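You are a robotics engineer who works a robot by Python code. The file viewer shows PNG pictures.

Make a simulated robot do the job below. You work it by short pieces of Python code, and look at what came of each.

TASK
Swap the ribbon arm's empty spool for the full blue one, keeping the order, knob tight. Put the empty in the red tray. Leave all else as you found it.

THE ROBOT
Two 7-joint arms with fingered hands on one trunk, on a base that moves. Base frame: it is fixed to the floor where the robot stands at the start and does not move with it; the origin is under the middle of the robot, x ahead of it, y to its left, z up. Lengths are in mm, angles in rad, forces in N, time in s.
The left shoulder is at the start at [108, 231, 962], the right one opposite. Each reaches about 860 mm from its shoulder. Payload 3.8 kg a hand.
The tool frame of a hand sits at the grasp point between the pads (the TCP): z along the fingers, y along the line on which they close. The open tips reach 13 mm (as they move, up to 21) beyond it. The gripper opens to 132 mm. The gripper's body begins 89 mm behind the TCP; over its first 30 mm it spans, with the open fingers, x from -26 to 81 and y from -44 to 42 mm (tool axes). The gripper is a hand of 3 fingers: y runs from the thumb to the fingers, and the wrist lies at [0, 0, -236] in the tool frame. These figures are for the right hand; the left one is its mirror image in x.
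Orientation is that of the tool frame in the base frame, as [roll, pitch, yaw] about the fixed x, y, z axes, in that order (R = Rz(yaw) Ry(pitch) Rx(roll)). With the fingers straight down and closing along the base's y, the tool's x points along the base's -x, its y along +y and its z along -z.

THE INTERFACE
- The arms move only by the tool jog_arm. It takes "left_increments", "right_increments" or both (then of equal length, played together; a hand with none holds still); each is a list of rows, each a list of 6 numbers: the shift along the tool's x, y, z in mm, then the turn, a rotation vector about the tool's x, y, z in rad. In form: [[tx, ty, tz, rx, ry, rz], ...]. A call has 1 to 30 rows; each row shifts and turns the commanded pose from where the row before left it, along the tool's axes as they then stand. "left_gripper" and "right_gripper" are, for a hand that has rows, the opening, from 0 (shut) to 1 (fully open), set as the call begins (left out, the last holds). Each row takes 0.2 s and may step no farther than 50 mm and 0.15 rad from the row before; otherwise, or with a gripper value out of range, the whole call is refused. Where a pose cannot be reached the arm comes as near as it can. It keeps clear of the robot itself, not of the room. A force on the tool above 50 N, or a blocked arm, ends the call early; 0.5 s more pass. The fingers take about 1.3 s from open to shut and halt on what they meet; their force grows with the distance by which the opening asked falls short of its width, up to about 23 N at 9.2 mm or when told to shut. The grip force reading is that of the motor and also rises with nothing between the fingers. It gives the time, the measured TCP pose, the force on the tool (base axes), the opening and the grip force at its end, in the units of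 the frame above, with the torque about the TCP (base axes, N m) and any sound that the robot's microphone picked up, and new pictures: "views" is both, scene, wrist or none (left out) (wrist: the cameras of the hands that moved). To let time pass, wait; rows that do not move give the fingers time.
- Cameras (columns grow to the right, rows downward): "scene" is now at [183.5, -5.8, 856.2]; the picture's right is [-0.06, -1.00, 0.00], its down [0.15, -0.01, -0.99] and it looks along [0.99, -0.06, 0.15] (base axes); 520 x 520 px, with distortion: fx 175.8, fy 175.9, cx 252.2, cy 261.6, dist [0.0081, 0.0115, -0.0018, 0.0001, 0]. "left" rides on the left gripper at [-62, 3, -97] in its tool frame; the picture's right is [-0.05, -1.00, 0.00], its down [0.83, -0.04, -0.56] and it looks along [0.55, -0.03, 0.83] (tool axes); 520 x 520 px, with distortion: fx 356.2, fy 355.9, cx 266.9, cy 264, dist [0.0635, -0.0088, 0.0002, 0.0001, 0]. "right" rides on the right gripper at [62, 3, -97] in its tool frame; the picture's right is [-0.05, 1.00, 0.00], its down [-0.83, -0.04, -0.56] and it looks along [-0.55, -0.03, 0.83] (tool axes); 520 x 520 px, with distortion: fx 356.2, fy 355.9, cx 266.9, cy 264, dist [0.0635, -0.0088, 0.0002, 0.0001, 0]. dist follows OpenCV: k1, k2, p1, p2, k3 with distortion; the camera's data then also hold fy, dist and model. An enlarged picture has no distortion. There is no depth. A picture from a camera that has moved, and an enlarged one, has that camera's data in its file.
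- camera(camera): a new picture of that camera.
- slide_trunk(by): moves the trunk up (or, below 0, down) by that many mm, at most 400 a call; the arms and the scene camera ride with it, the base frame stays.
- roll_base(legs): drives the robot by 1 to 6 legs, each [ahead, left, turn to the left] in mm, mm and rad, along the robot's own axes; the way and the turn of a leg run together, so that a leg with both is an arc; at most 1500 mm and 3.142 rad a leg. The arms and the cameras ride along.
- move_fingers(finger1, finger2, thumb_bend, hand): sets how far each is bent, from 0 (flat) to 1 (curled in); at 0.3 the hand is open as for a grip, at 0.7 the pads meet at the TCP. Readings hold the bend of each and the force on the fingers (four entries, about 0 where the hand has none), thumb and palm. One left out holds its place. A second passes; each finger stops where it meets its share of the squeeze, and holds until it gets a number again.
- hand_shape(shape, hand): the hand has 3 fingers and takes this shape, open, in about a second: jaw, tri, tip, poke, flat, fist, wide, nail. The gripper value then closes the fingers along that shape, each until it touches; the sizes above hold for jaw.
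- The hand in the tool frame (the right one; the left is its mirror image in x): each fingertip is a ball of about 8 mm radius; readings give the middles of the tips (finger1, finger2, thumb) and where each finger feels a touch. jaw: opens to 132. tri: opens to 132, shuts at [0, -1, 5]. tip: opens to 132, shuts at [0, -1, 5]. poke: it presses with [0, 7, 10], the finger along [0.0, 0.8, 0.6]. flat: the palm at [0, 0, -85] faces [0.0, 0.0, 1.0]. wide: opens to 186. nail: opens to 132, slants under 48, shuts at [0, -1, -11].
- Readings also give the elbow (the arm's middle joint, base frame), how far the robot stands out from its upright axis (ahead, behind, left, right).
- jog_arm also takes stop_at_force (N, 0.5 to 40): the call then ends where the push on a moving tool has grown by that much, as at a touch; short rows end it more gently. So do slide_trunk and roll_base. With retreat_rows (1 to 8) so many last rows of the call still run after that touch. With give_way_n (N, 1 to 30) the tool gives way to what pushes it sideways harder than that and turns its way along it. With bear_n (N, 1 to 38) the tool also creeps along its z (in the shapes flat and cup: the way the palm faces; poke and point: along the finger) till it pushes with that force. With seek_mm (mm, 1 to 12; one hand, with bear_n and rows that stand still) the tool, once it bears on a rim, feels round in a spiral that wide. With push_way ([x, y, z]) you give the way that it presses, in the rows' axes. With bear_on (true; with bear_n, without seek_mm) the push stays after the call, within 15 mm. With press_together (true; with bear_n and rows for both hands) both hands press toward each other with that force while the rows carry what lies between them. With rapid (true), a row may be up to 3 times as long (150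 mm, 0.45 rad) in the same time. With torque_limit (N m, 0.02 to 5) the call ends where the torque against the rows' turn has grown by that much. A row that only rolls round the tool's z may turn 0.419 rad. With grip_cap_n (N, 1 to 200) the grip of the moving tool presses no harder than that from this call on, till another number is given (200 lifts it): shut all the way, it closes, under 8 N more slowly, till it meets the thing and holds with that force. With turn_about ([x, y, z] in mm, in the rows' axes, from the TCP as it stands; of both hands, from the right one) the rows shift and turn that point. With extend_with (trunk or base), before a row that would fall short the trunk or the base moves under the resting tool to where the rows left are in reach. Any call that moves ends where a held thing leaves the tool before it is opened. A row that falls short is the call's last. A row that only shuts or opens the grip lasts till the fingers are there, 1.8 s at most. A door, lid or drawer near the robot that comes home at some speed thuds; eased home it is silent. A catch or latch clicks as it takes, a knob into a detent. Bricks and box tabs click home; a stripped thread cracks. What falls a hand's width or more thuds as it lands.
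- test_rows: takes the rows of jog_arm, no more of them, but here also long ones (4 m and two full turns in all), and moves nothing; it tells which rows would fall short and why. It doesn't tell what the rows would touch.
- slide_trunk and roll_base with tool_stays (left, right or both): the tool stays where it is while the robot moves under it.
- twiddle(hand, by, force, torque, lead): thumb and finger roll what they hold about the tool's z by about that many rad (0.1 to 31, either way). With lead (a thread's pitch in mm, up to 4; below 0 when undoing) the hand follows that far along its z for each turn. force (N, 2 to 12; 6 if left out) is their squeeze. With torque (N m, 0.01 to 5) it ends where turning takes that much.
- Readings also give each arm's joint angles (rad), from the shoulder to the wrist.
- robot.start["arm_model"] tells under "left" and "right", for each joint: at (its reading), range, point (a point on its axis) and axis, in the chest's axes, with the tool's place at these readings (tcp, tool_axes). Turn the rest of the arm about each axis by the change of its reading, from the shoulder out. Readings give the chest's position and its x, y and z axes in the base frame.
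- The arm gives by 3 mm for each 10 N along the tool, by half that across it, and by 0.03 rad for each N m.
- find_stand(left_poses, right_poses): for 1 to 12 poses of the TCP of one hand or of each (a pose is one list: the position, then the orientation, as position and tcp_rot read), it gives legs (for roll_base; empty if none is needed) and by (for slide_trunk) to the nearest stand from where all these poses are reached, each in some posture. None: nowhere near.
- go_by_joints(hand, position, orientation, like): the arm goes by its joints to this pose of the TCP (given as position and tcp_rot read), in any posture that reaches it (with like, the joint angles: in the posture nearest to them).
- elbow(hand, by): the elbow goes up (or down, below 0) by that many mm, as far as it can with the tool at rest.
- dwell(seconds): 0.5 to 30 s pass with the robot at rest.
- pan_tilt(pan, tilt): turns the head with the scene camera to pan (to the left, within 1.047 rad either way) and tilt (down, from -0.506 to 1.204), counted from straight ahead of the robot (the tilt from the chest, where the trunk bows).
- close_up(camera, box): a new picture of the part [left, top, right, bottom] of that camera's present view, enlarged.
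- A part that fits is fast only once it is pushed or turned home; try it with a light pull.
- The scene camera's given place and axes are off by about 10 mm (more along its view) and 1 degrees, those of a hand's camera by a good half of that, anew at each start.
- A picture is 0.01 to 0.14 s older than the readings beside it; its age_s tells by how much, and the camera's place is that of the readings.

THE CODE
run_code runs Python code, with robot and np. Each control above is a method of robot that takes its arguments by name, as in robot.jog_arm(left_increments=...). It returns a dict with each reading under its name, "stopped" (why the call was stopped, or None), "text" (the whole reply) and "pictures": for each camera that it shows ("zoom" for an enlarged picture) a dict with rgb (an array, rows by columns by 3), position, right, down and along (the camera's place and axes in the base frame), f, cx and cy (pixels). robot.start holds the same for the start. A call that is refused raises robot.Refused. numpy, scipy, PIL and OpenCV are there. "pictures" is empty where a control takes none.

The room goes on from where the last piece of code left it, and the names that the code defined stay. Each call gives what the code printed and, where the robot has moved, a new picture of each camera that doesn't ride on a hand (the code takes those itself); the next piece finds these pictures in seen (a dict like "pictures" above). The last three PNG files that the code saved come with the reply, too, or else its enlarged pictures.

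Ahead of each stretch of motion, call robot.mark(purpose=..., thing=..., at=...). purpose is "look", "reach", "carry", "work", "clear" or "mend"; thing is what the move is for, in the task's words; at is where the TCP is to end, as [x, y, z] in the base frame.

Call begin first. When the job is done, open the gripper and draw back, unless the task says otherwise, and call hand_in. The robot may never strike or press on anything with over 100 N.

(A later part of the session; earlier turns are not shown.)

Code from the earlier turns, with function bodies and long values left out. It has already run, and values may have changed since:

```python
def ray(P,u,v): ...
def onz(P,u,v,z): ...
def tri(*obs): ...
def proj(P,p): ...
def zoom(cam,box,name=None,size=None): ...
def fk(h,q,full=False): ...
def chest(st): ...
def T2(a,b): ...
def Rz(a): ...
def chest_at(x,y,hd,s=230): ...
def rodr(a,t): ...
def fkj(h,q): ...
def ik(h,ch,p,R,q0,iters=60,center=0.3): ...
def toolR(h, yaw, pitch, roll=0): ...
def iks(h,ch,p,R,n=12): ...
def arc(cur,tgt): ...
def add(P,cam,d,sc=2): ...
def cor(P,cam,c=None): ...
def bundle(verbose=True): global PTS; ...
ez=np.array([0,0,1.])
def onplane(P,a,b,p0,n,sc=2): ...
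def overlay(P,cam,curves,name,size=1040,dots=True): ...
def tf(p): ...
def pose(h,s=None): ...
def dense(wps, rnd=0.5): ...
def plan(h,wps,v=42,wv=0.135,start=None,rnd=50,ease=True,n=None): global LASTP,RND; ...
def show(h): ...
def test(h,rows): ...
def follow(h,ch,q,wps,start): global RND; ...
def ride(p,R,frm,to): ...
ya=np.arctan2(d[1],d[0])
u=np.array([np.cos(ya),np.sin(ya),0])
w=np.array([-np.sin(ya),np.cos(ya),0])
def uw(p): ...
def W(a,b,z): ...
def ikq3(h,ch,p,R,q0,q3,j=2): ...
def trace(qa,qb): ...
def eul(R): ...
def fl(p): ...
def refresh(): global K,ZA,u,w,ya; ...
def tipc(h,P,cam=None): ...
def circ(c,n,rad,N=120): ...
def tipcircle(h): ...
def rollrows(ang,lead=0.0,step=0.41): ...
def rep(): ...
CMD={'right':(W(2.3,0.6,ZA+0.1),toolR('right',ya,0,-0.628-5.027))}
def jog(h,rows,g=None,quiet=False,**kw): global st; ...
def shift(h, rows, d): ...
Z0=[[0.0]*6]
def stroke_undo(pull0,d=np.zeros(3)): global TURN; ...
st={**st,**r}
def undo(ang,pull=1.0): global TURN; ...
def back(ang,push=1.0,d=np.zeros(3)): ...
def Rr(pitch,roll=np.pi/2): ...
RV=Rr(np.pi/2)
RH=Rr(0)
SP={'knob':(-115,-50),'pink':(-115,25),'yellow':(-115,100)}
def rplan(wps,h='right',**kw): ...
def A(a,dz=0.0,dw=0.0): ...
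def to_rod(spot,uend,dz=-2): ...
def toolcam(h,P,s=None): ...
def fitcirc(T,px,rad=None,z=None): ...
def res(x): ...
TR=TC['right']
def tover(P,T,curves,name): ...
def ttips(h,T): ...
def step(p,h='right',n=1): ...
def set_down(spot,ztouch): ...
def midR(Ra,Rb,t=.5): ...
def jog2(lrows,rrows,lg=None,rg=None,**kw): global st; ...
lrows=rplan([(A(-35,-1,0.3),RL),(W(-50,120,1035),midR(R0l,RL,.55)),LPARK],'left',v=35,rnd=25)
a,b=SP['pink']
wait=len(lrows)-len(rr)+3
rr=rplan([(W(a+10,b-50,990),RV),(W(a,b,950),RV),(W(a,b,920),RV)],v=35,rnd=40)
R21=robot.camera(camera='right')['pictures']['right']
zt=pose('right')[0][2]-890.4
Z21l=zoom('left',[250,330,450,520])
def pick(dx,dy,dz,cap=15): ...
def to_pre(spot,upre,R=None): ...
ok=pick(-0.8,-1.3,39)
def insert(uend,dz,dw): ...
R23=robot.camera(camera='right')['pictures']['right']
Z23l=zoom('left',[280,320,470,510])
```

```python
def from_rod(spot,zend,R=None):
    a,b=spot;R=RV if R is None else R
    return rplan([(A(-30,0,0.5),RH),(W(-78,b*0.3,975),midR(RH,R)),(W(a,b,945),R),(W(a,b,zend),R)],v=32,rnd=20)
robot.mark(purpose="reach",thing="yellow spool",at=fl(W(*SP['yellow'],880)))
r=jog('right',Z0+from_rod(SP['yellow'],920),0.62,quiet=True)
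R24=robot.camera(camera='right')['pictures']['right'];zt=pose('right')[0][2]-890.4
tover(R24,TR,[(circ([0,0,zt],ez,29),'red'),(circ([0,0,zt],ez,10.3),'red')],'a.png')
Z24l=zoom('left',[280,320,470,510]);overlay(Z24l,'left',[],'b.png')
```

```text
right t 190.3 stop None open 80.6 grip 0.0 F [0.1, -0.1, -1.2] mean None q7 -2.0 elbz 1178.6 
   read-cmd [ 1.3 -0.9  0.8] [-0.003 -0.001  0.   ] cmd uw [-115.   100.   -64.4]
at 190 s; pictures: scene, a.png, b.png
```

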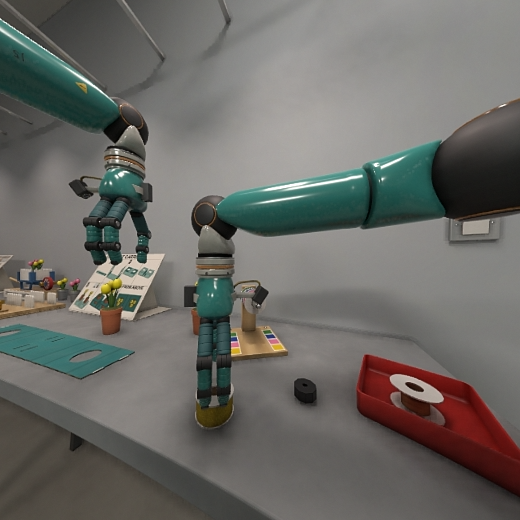

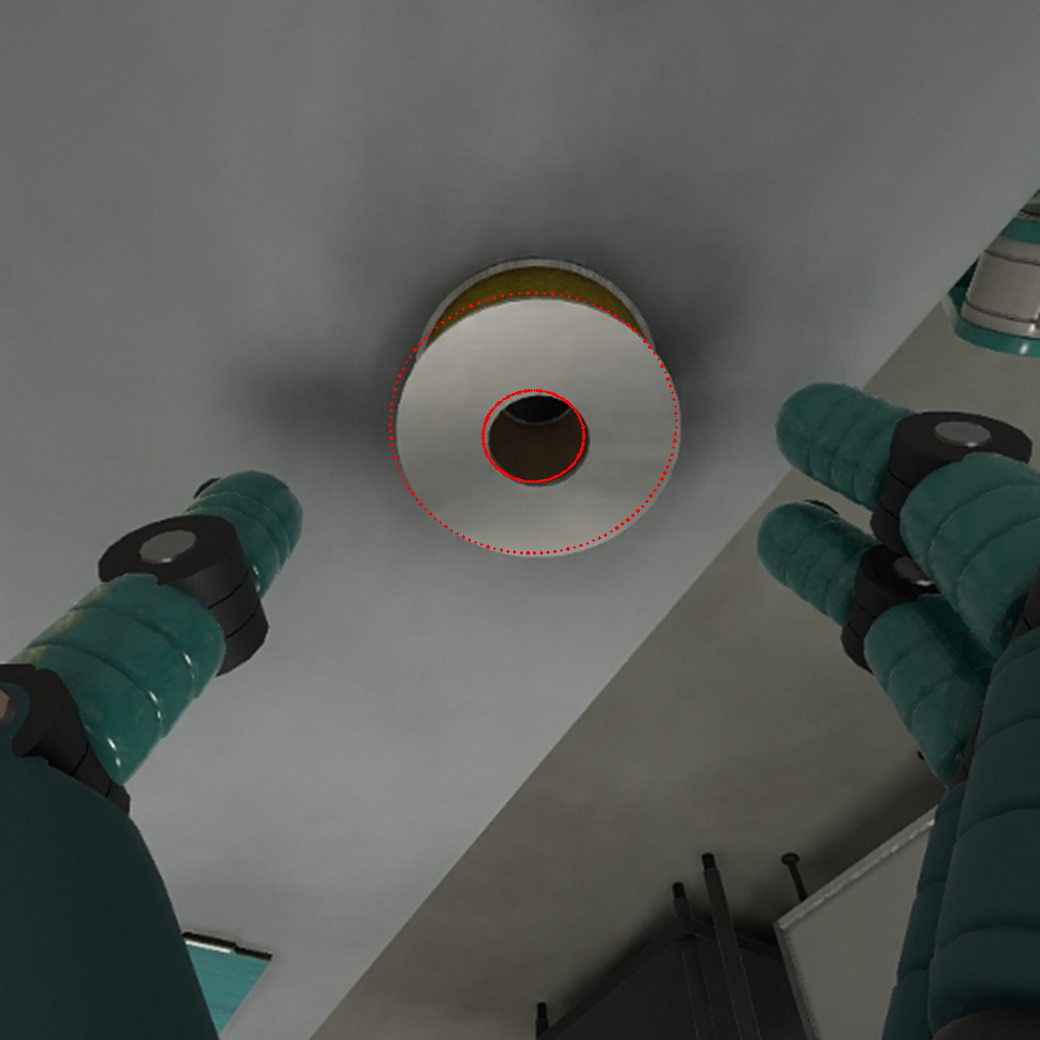

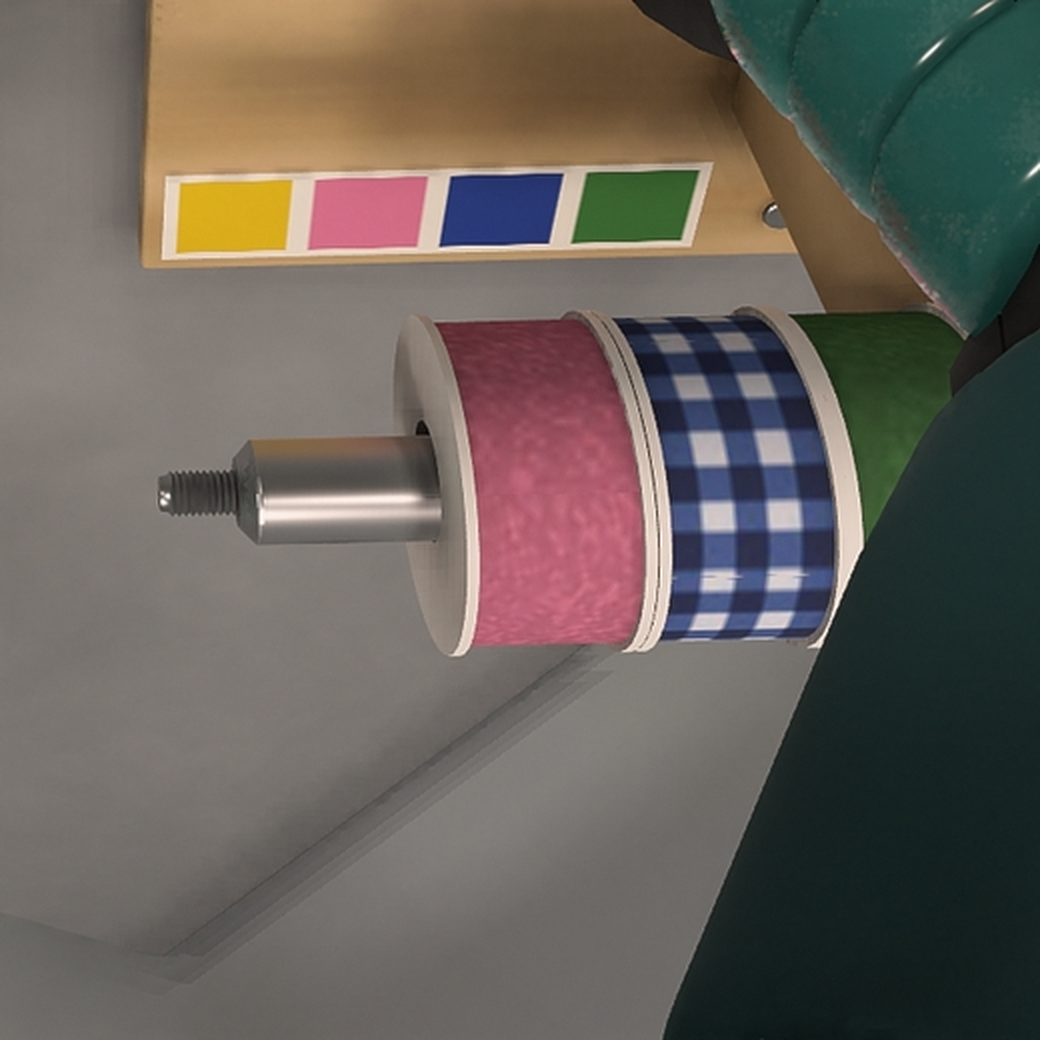

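```python
ok=pick(-0.3,0.8,40.5)
if not ok and st['right_grasp_force']>10 and 45<st['right_opening']<56: ok=True
if ok:
    robot.mark(purpose="carry",thing="yellow spool",at=fl(A(35)))
    r=jog('right',to_pre(SP['yellow'],-22),quiet=True)
    R25=robot.camera(camera='right')['pictures']['right'];tover(R25,TR,[(circ([0,0,-10.1],ez,29),'red'),(circ([0,1.3,22+57],ez,29),'lime')],'a.png')
    Z25l=zoom('left',[230,330,410,510]);overlay(Z25l,'left',[],'b.png')
```

```text
right t 191.4 stop None open 80.6 grip 0.1 F [0.1, 0.5, -0.1] mean None q7 -2.0 elbz 1158.5 
   read-cmd [-0.2 -1.7 -1.1] [-0.005 -0.002  0.   ] cmd uw [-115.8  100.3 -104.9]
right t 193.4 stop None open 50.2 grip 14.7 F [-0.4, -0.5, -0.3] mean [0.03, 0.08, -0.26] q7 -2.0 elbz 1158.5 
   read-cmd [-0.1 -1.6 -0.7] [-0.005 -0.002  0.   ] cmd uw [-115.8  100.3 -104.9]
[6.4, 6.6, 0.0, 0.0, 13.0, 0.1] (array([ 0.2  , -0.703]), np.float64(34.296917293233086))
right t 196.9 stop None open 50.2 grip 15.0 F [-0.3, 0.3, -0.9] mean None q7 -1.094 elbz 1130.2 
   read-cmd [-0.4  0.7  1.1] [-0.005 -0.001  0.   ] cmd uw [-22.    0.8   0.3]
at 197 s; pictures: scene, a.png, b.png
```

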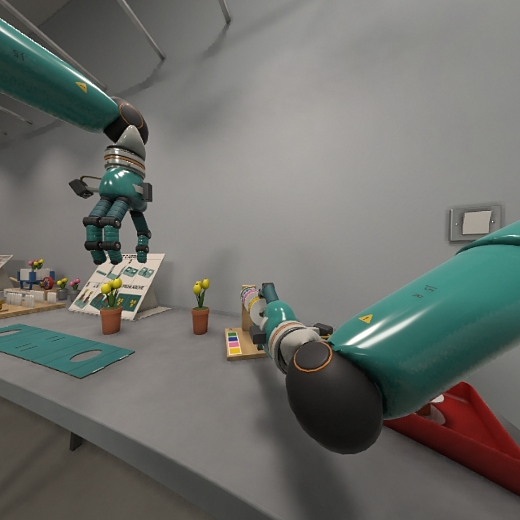

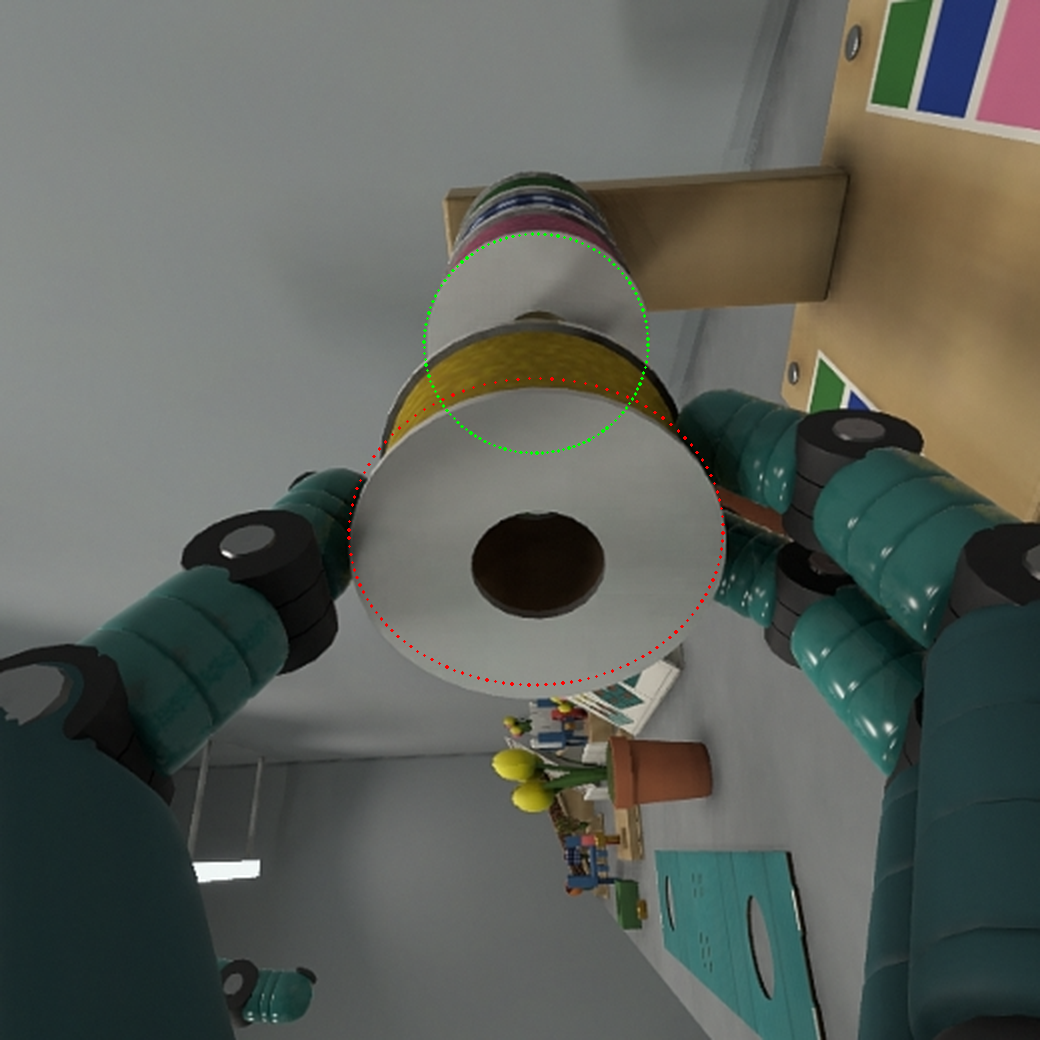

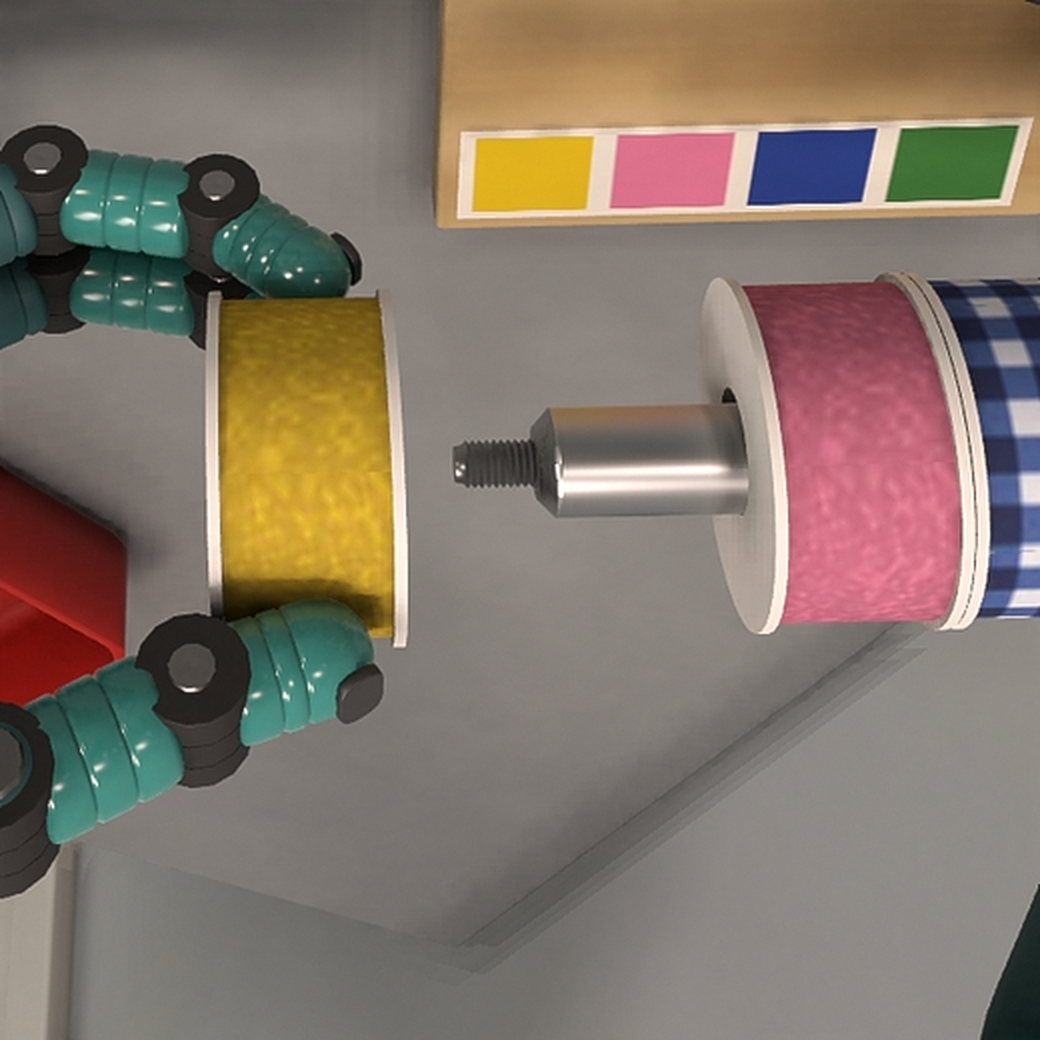

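```python
r=insert(36,-0.5,0.0)
R26=robot.camera(camera='right')['pictures']['right'];tover(R26,TR,[],'a.png')
Z26l=zoom('left',[280,320,470,510]);overlay(Z26l,'left',[],'b.png')
```

```text
right t 200.6 stop None open 48.2 grip 15.4 F [-2.7, 1.4, 0.0] mean None q7 -1.054 elbz 1136.2 
   read-cmd [-1.5  1.1  0.1] [-0.007  0.004  0.   ] cmd uw [40.5  0.8 -0.2]
[38.992  1.852 -0.138]
at 201 s; pictures: scene, a.png, b.png
```

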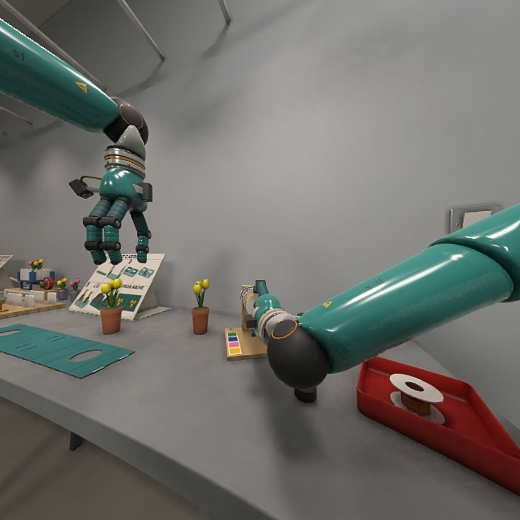

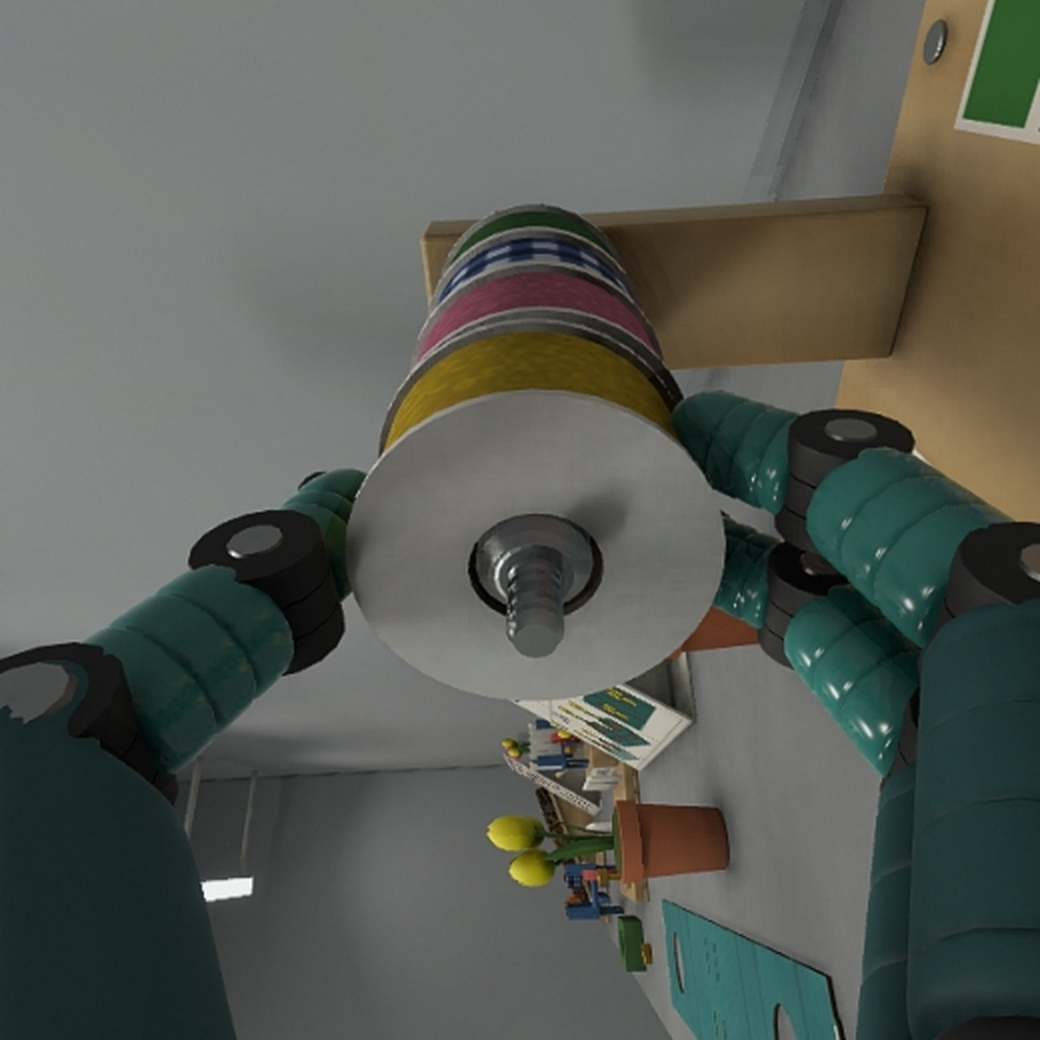

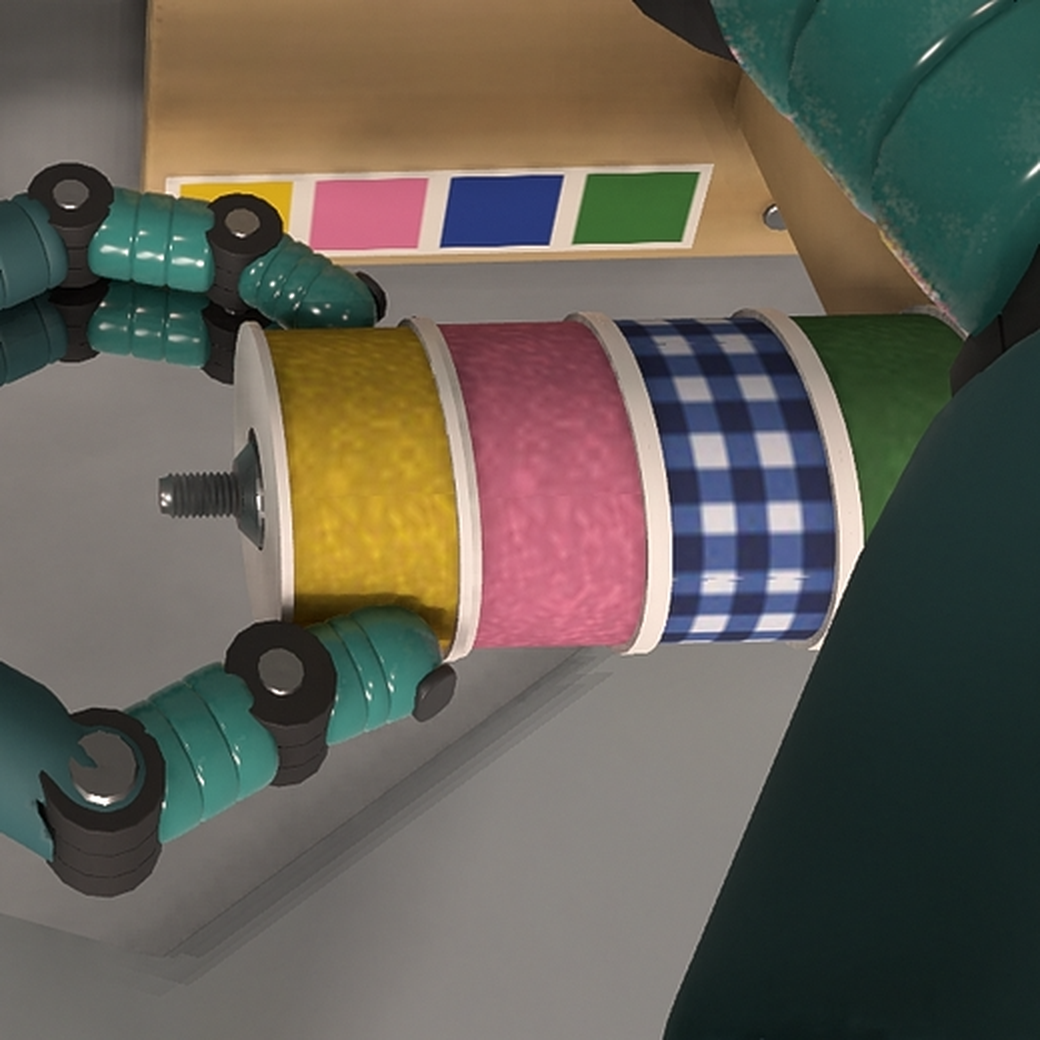

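```python
robot.mark(purpose="reach",thing="knob",at=fl(W(*SP['knob'],876)))
r=jog('right',Z0+from_rod(SP['knob'],905),0.58,quiet=True)
R27=robot.camera(camera='right')['pictures']['right'];zt=pose('right')[0][2]-878.7
tover(R27,TR,[(circ([0,0,zt],ez,19),'red'),(circ([0,0,zt],ez,4.6,30),'red')],'a.png')
Z27l=zoom('left',[250,350,350,450]);overlay(Z27l,'left',[],'b.png')
```

```text
right t 205.5 stop None open 74.1 grip 0.1 F [-0.2, -0.1, -1.1] mean None q7 -2.176 elbz 1216.6 
   read-cmd [-0.8 -0.3  0.2] [-0.005  0.003  0.003] cmd uw [-115.   -50.   -79.4]
at 205 s; pictures: scene, a.png, b.png
```

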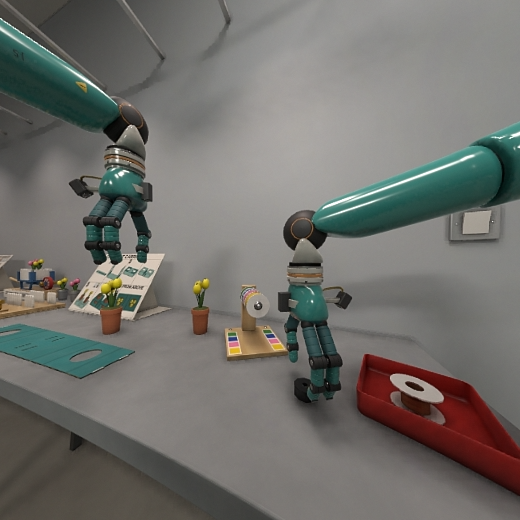

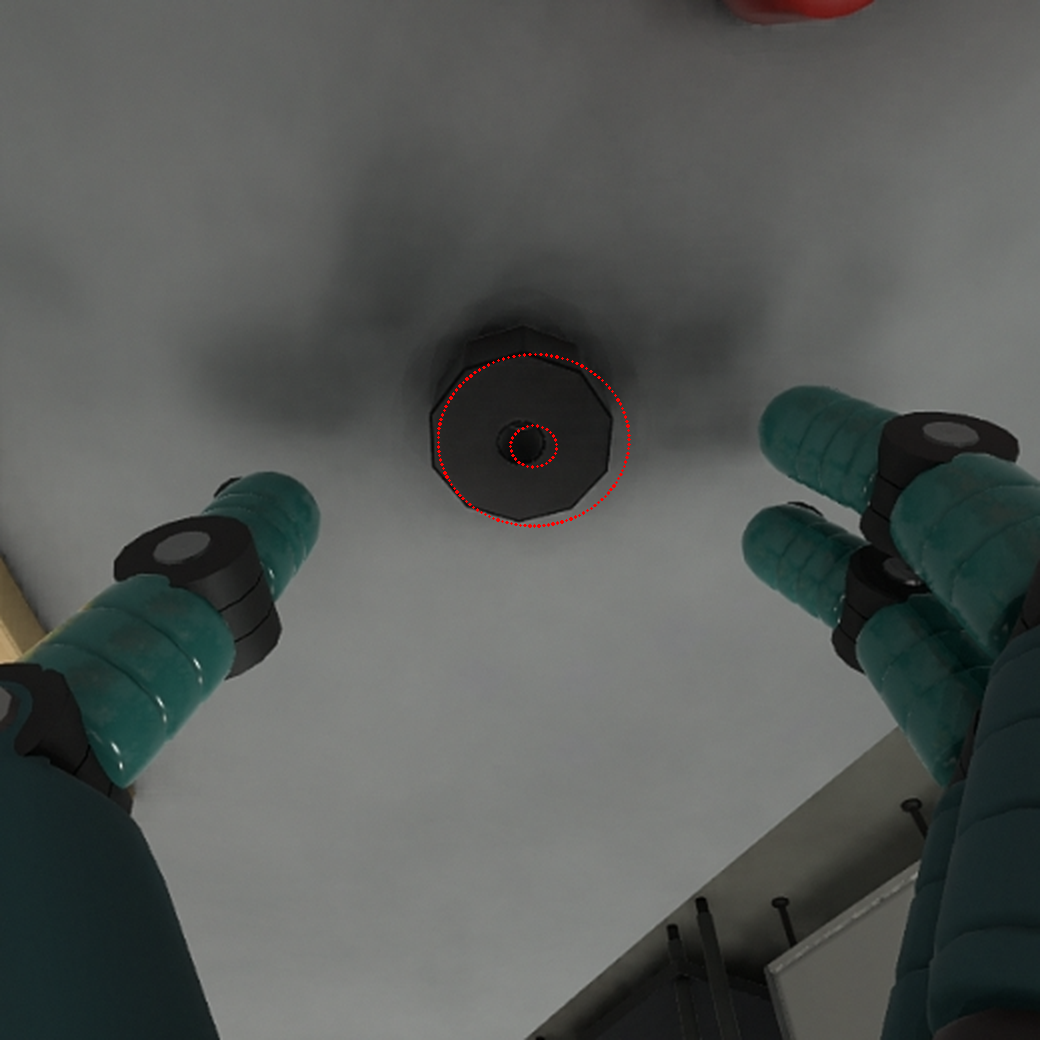

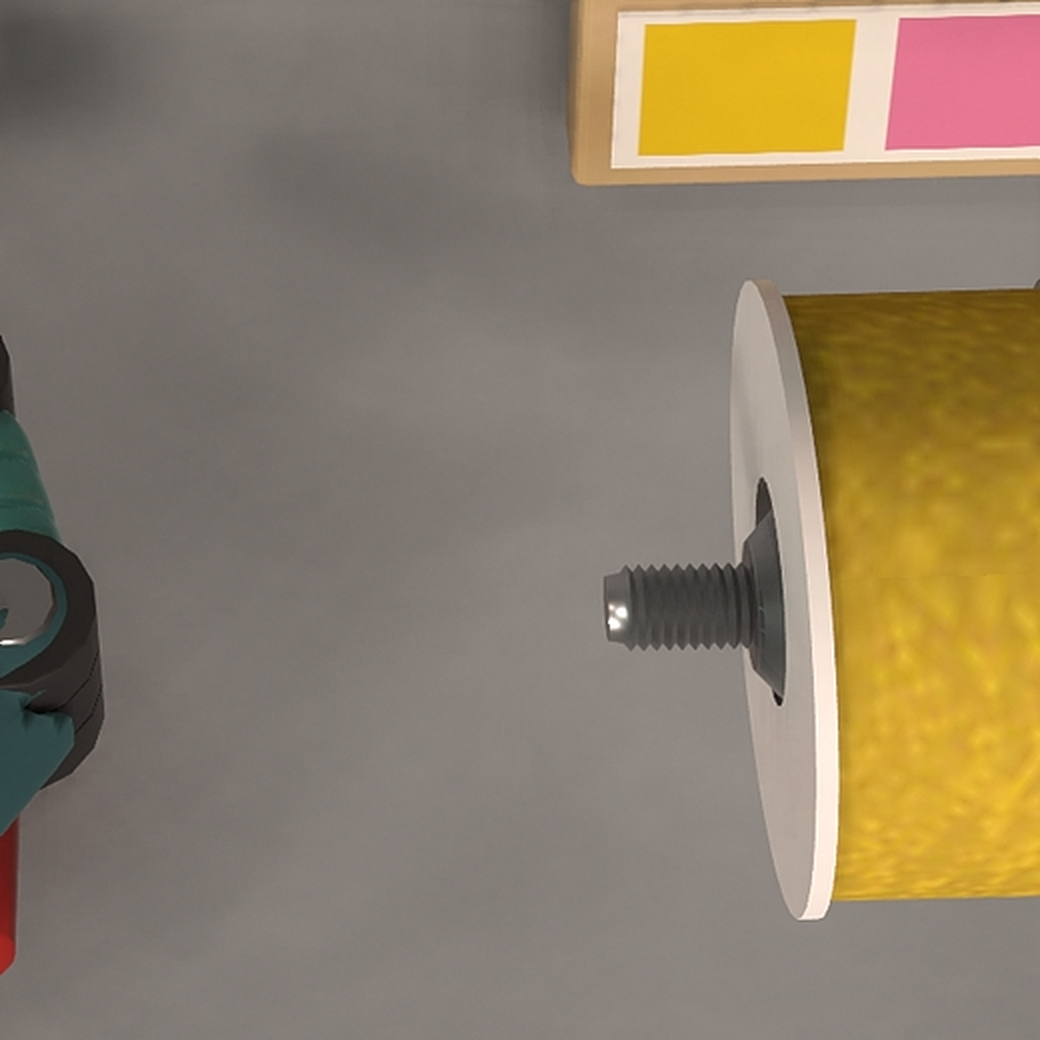

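```python
r=jog('right',[[0.2*f,-2.2*f,28.3*f,0,0,0] for f in (.4,.4,.2)],0.42,quiet=True)
r=jog('right',Z0,0.0,grip_cap_n=200,quiet=True);print(st['right_finger forces'],tipcircle('right'),pose('right')[0])
RT=toolR('right',ya,0,0)
if st['right_grasp_force']>10 and 24<st['right_opening']<36:
    robot.mark(purpose="carry",thing="knob",at=fl(A(0)))
    a,b=SP['knob'];CMD['right']=(CMD['right'][0]*.5+pose('right')[0]*.5,CMD['right'][1])
    rows=rplan([(W(a,b,925),RV),(W(-78,-15,975),midR(RV,RT)),(A(-35),RT),(A(-16),RT)],v=30,rnd=20)
    r=jog('right',rows,quiet=True);rep()
    R28=robot.camera(camera='right')['pictures']['right'];tover(R28,TR,[(circ([0,0,-2.7],ez,19),'red'),(circ([-1.3,0,16+24.5],ez,29),'lime')],'a.png')
    Z28l=zoom('left',[250,350,350,450]);overlay(Z28l,'left',[],'b.png')
```

```text
right t 206.5 stop None open 54.3 grip 0.1 F [-0.1, 0.4, 0.7] mean None q7 -2.171 elbz 1200.0 
   read-cmd [-4.2 -0.8  0.9] [-0.005  0.003  0.003] cmd uw [-112.8  -50.2 -107.7]
right t 208.0 stop None open 27.6 grip 15.9 F [0.0, 0.9, 0.3] mean [0.05, 0.32, 0.18] q7 -2.171 elbz 1200.0 
   read-cmd [-4.1 -0.6  0.7] [-0.005  0.003  0.003] cmd uw [-112.8  -50.2 -107.7]
[5.7, 3.8, 0.0, 0.0, 10.1, 0.0] (array([1.528, 0.937]), np.float64(24.198648430353337)) [999.2  22.6 877.4]
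right t 212.1 stop None open 26.8 grip 22.7 F [0.4, 0.3, -0.7] mean None q7 -2.14 elbz 1233.3 
   read-cmd [ 1.9  1.3 -0.7] [-0.005 -0.    -0.004] cmd uw [-16.    0.8   0.3]
uw [-14.093   2.064  -0.438] tipc (array([2.271, 1.726]), np.float64(23.16933071297395)) Fu 0.1 Mu -0.01 axis err [-0.004  0.004] roll -0.003
at 212 s; pictures: scene, a.png, b.png
```

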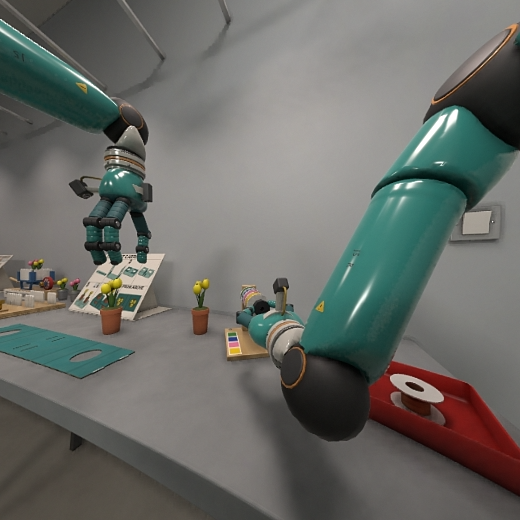

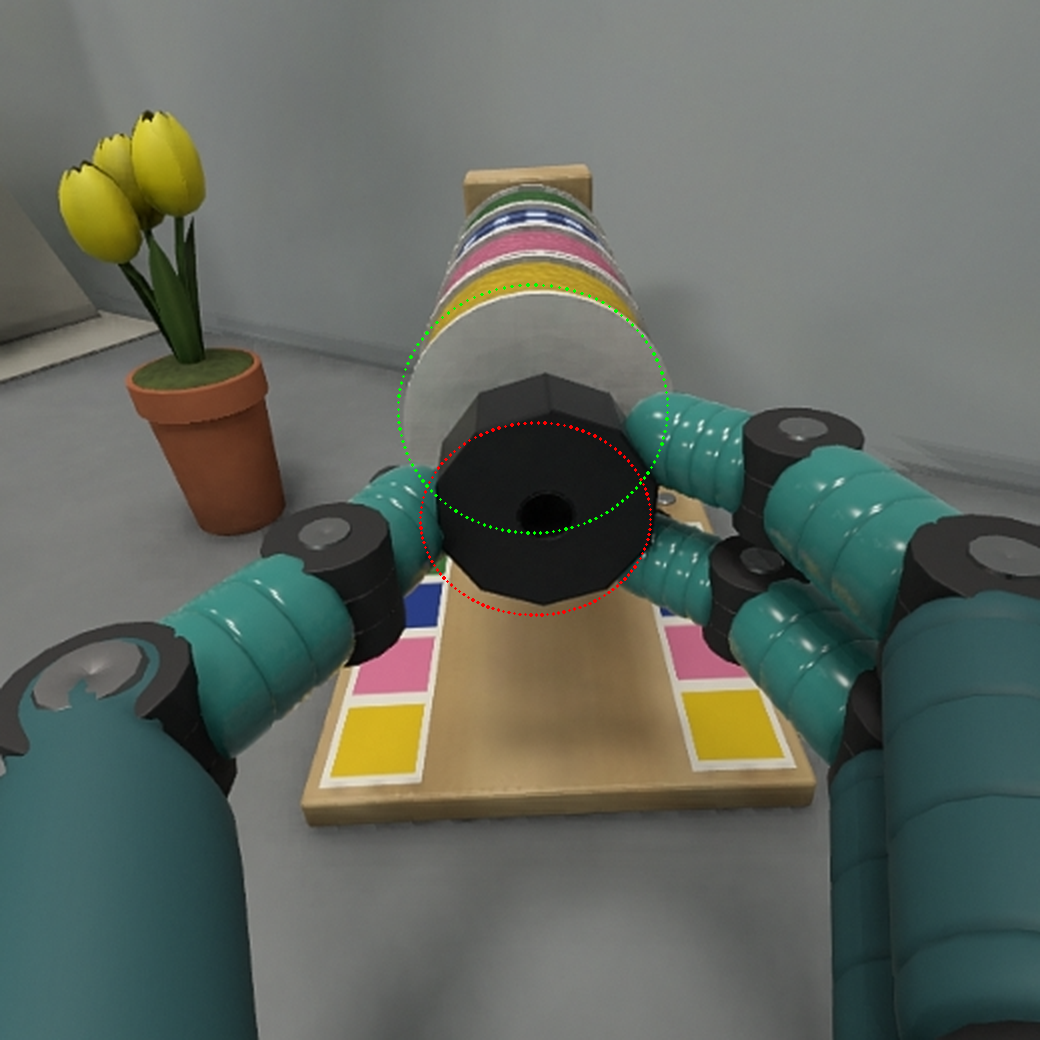

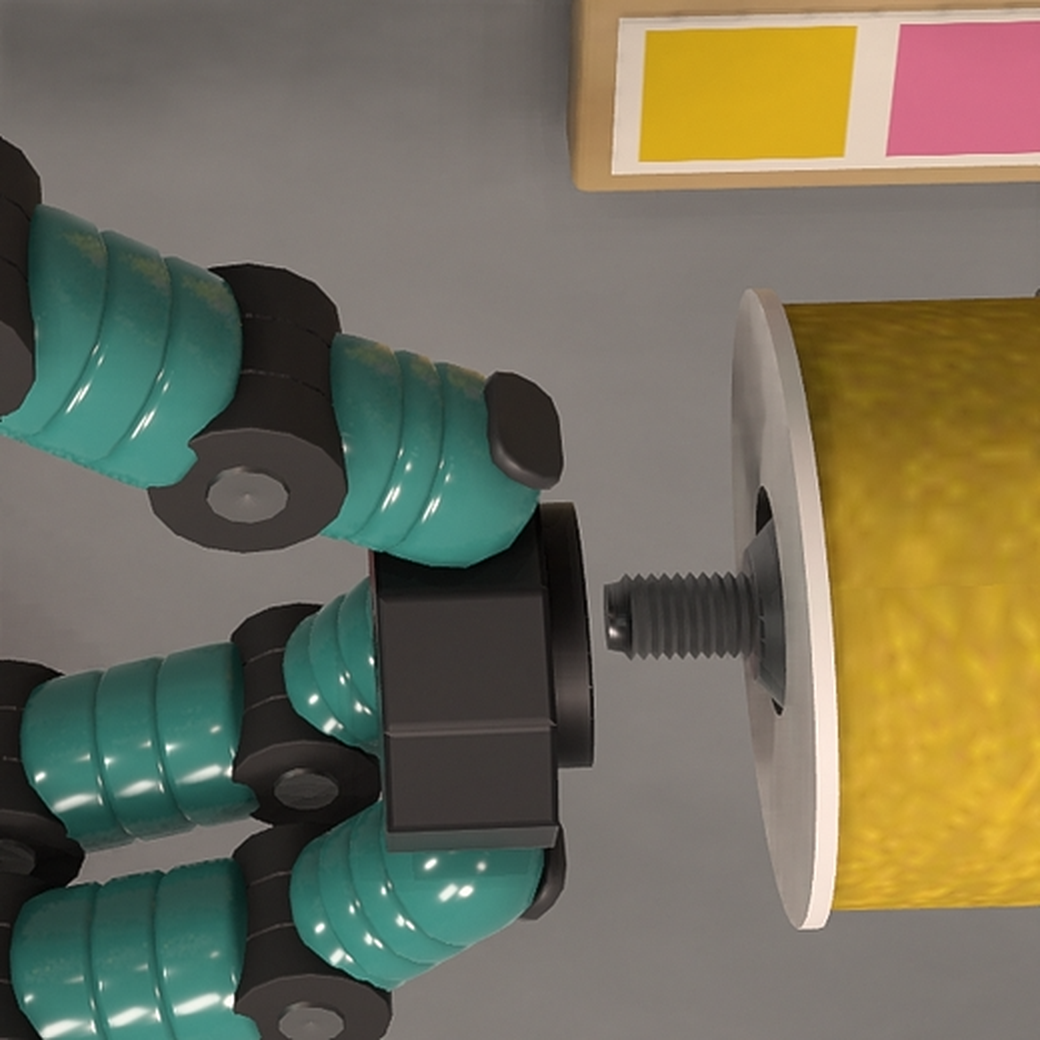

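```python
robot.mark(purpose="work",thing="knob",at=fl(A(3)))
r=jog('right',[[-1.6,-0.6,0.5,0,0,0],[0,0,0.5,0,0,0]]+[[0,0,1.5,0,0,0]]*8,stop_at_force=3,quiet=True);rep()
R29=robot.camera(camera='right')['pictures']['right'];tover(R29,TR,[(circ([0,0,-2.7],ez,19),'red')],'a.png')
Z29l=zoom('left',[250,350,350,450]);overlay(Z29l,'left',[],'b.png')
```

```text
cmd reset
right t 213.9 stop stopped in row 7 (right hand): the force on the tool changed by as much as was asked; the commanded pose now lies on the row's line, as far along as the tool got open 26.7 grip 22.6 F [0.6, -0.4, -1.4] mean None q7 -2.236 elbz 1220.6 {'stopped in row 7 (right hand)': "the force on the tool changed by as much as was asked; the commanded pose now lies on the row's line, as far along as the tool got"}
   read-cmd [0. 0. 0.] [0. 0. 0.] cmd uw [-7.9  2.4 -1. ]
uw [-7.901  2.398 -1.038] tipc (array([2.271, 1.726]), np.float64(23.16933071297395)) Fu 0.7 Mu 0.002 axis err [-0.004  0.003] roll -0.003
at 214 s; pictures: scene, a.png, b.png
```

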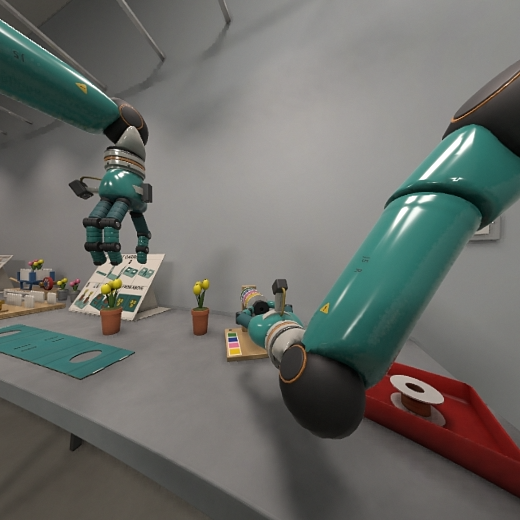

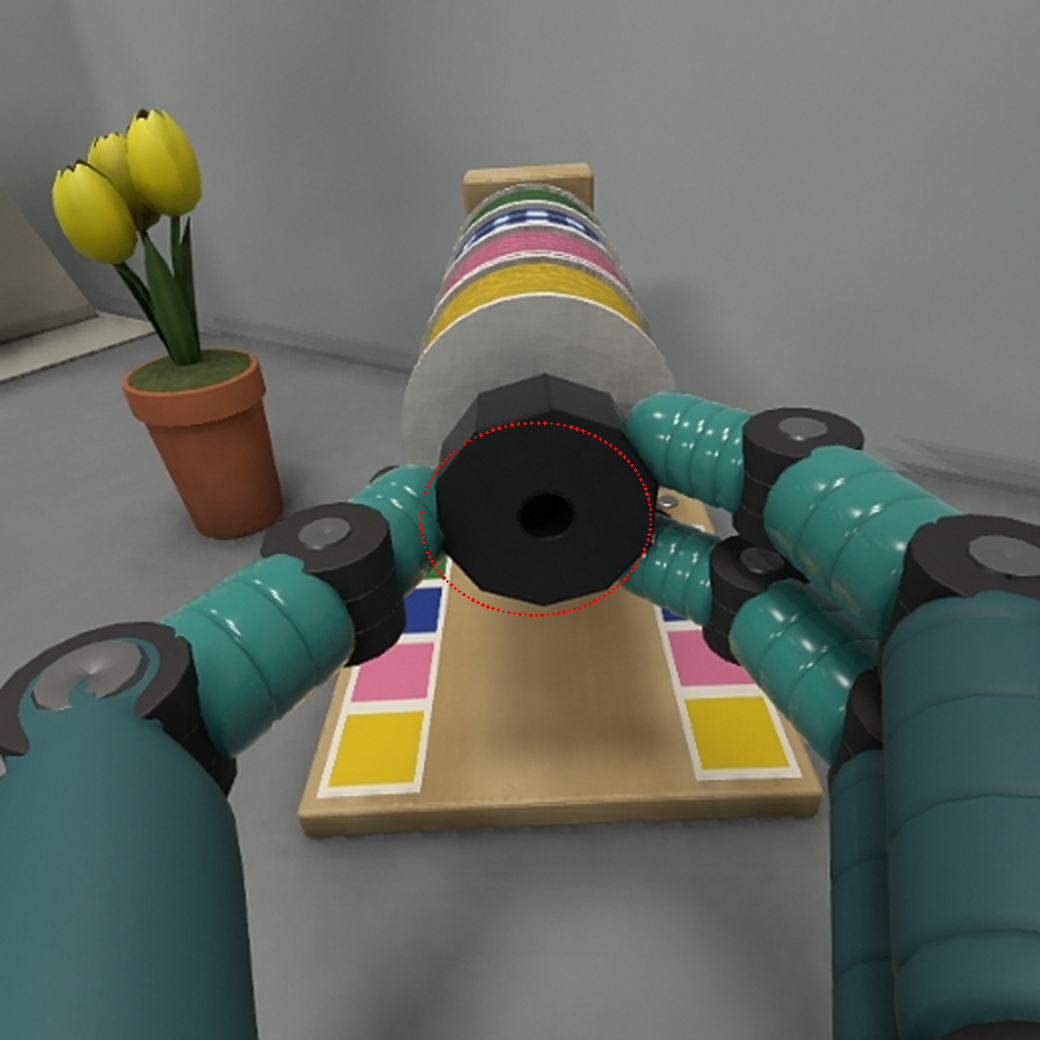

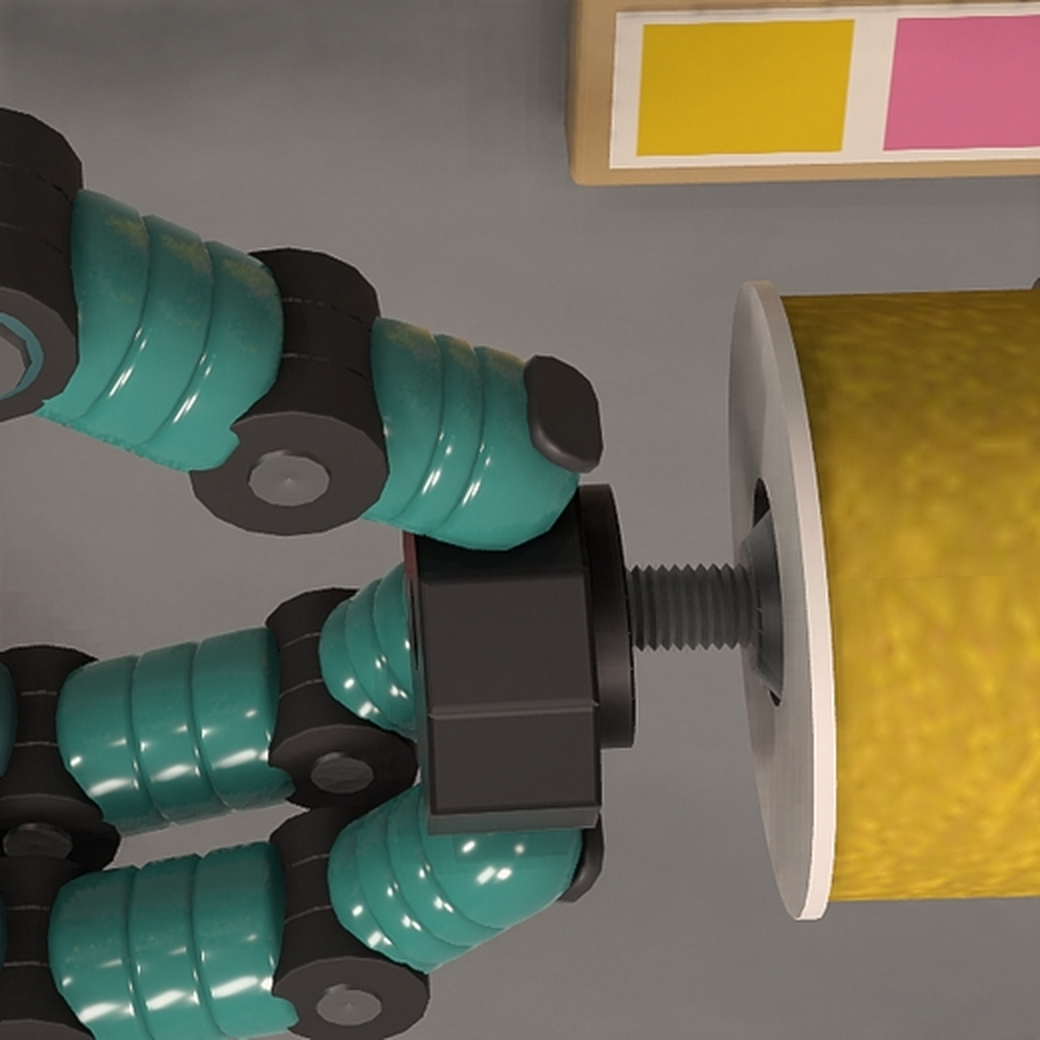

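```python
r=jog('right',[[-0.6,-0.6,0,0,0,0],[0,0,0.5,0,0,0]]+[[0,0,1.3,0,0,0]]*8,stop_at_force=4,quiet=True);rep()
R29=robot.camera(camera='right')['pictures']['right'];tover(R29,TR,[(circ([0,0,-2.7],ez,19),'red')],'a.png')
Z29l=zoom('left',[250,350,350,450]);overlay(Z29l,'left',[],'b.png')
```

```text
cmd reset
right t 216.4 stop stopped in row 10 (right hand): the force on the tool changed by as much as was asked; the commanded pose now lies on the row's line, as far along as the tool got open 26.6 grip 23.5 F [-1.2, 0.0, -2.5] mean None q7 -2.234 elbz 1215.3 {'stopped in row 10 (right hand)': "the force on the tool changed by as much as was asked; the commanded pose now lies on the row's line, as far along as the tool got"}
   read-cmd [0. 0. 0.] [0. 0. 0.] cmd uw [-0.8  3.  -2. ]
uw [-0.842  2.952 -2.038] tipc (array([2.285, 1.612]), np.float64(23.267505059324893)) Fu -0.9 Mu -0.013 axis err [-0.001  0.003] roll -0.002
at 216 s; pictures: scene, a.png, b.png
```

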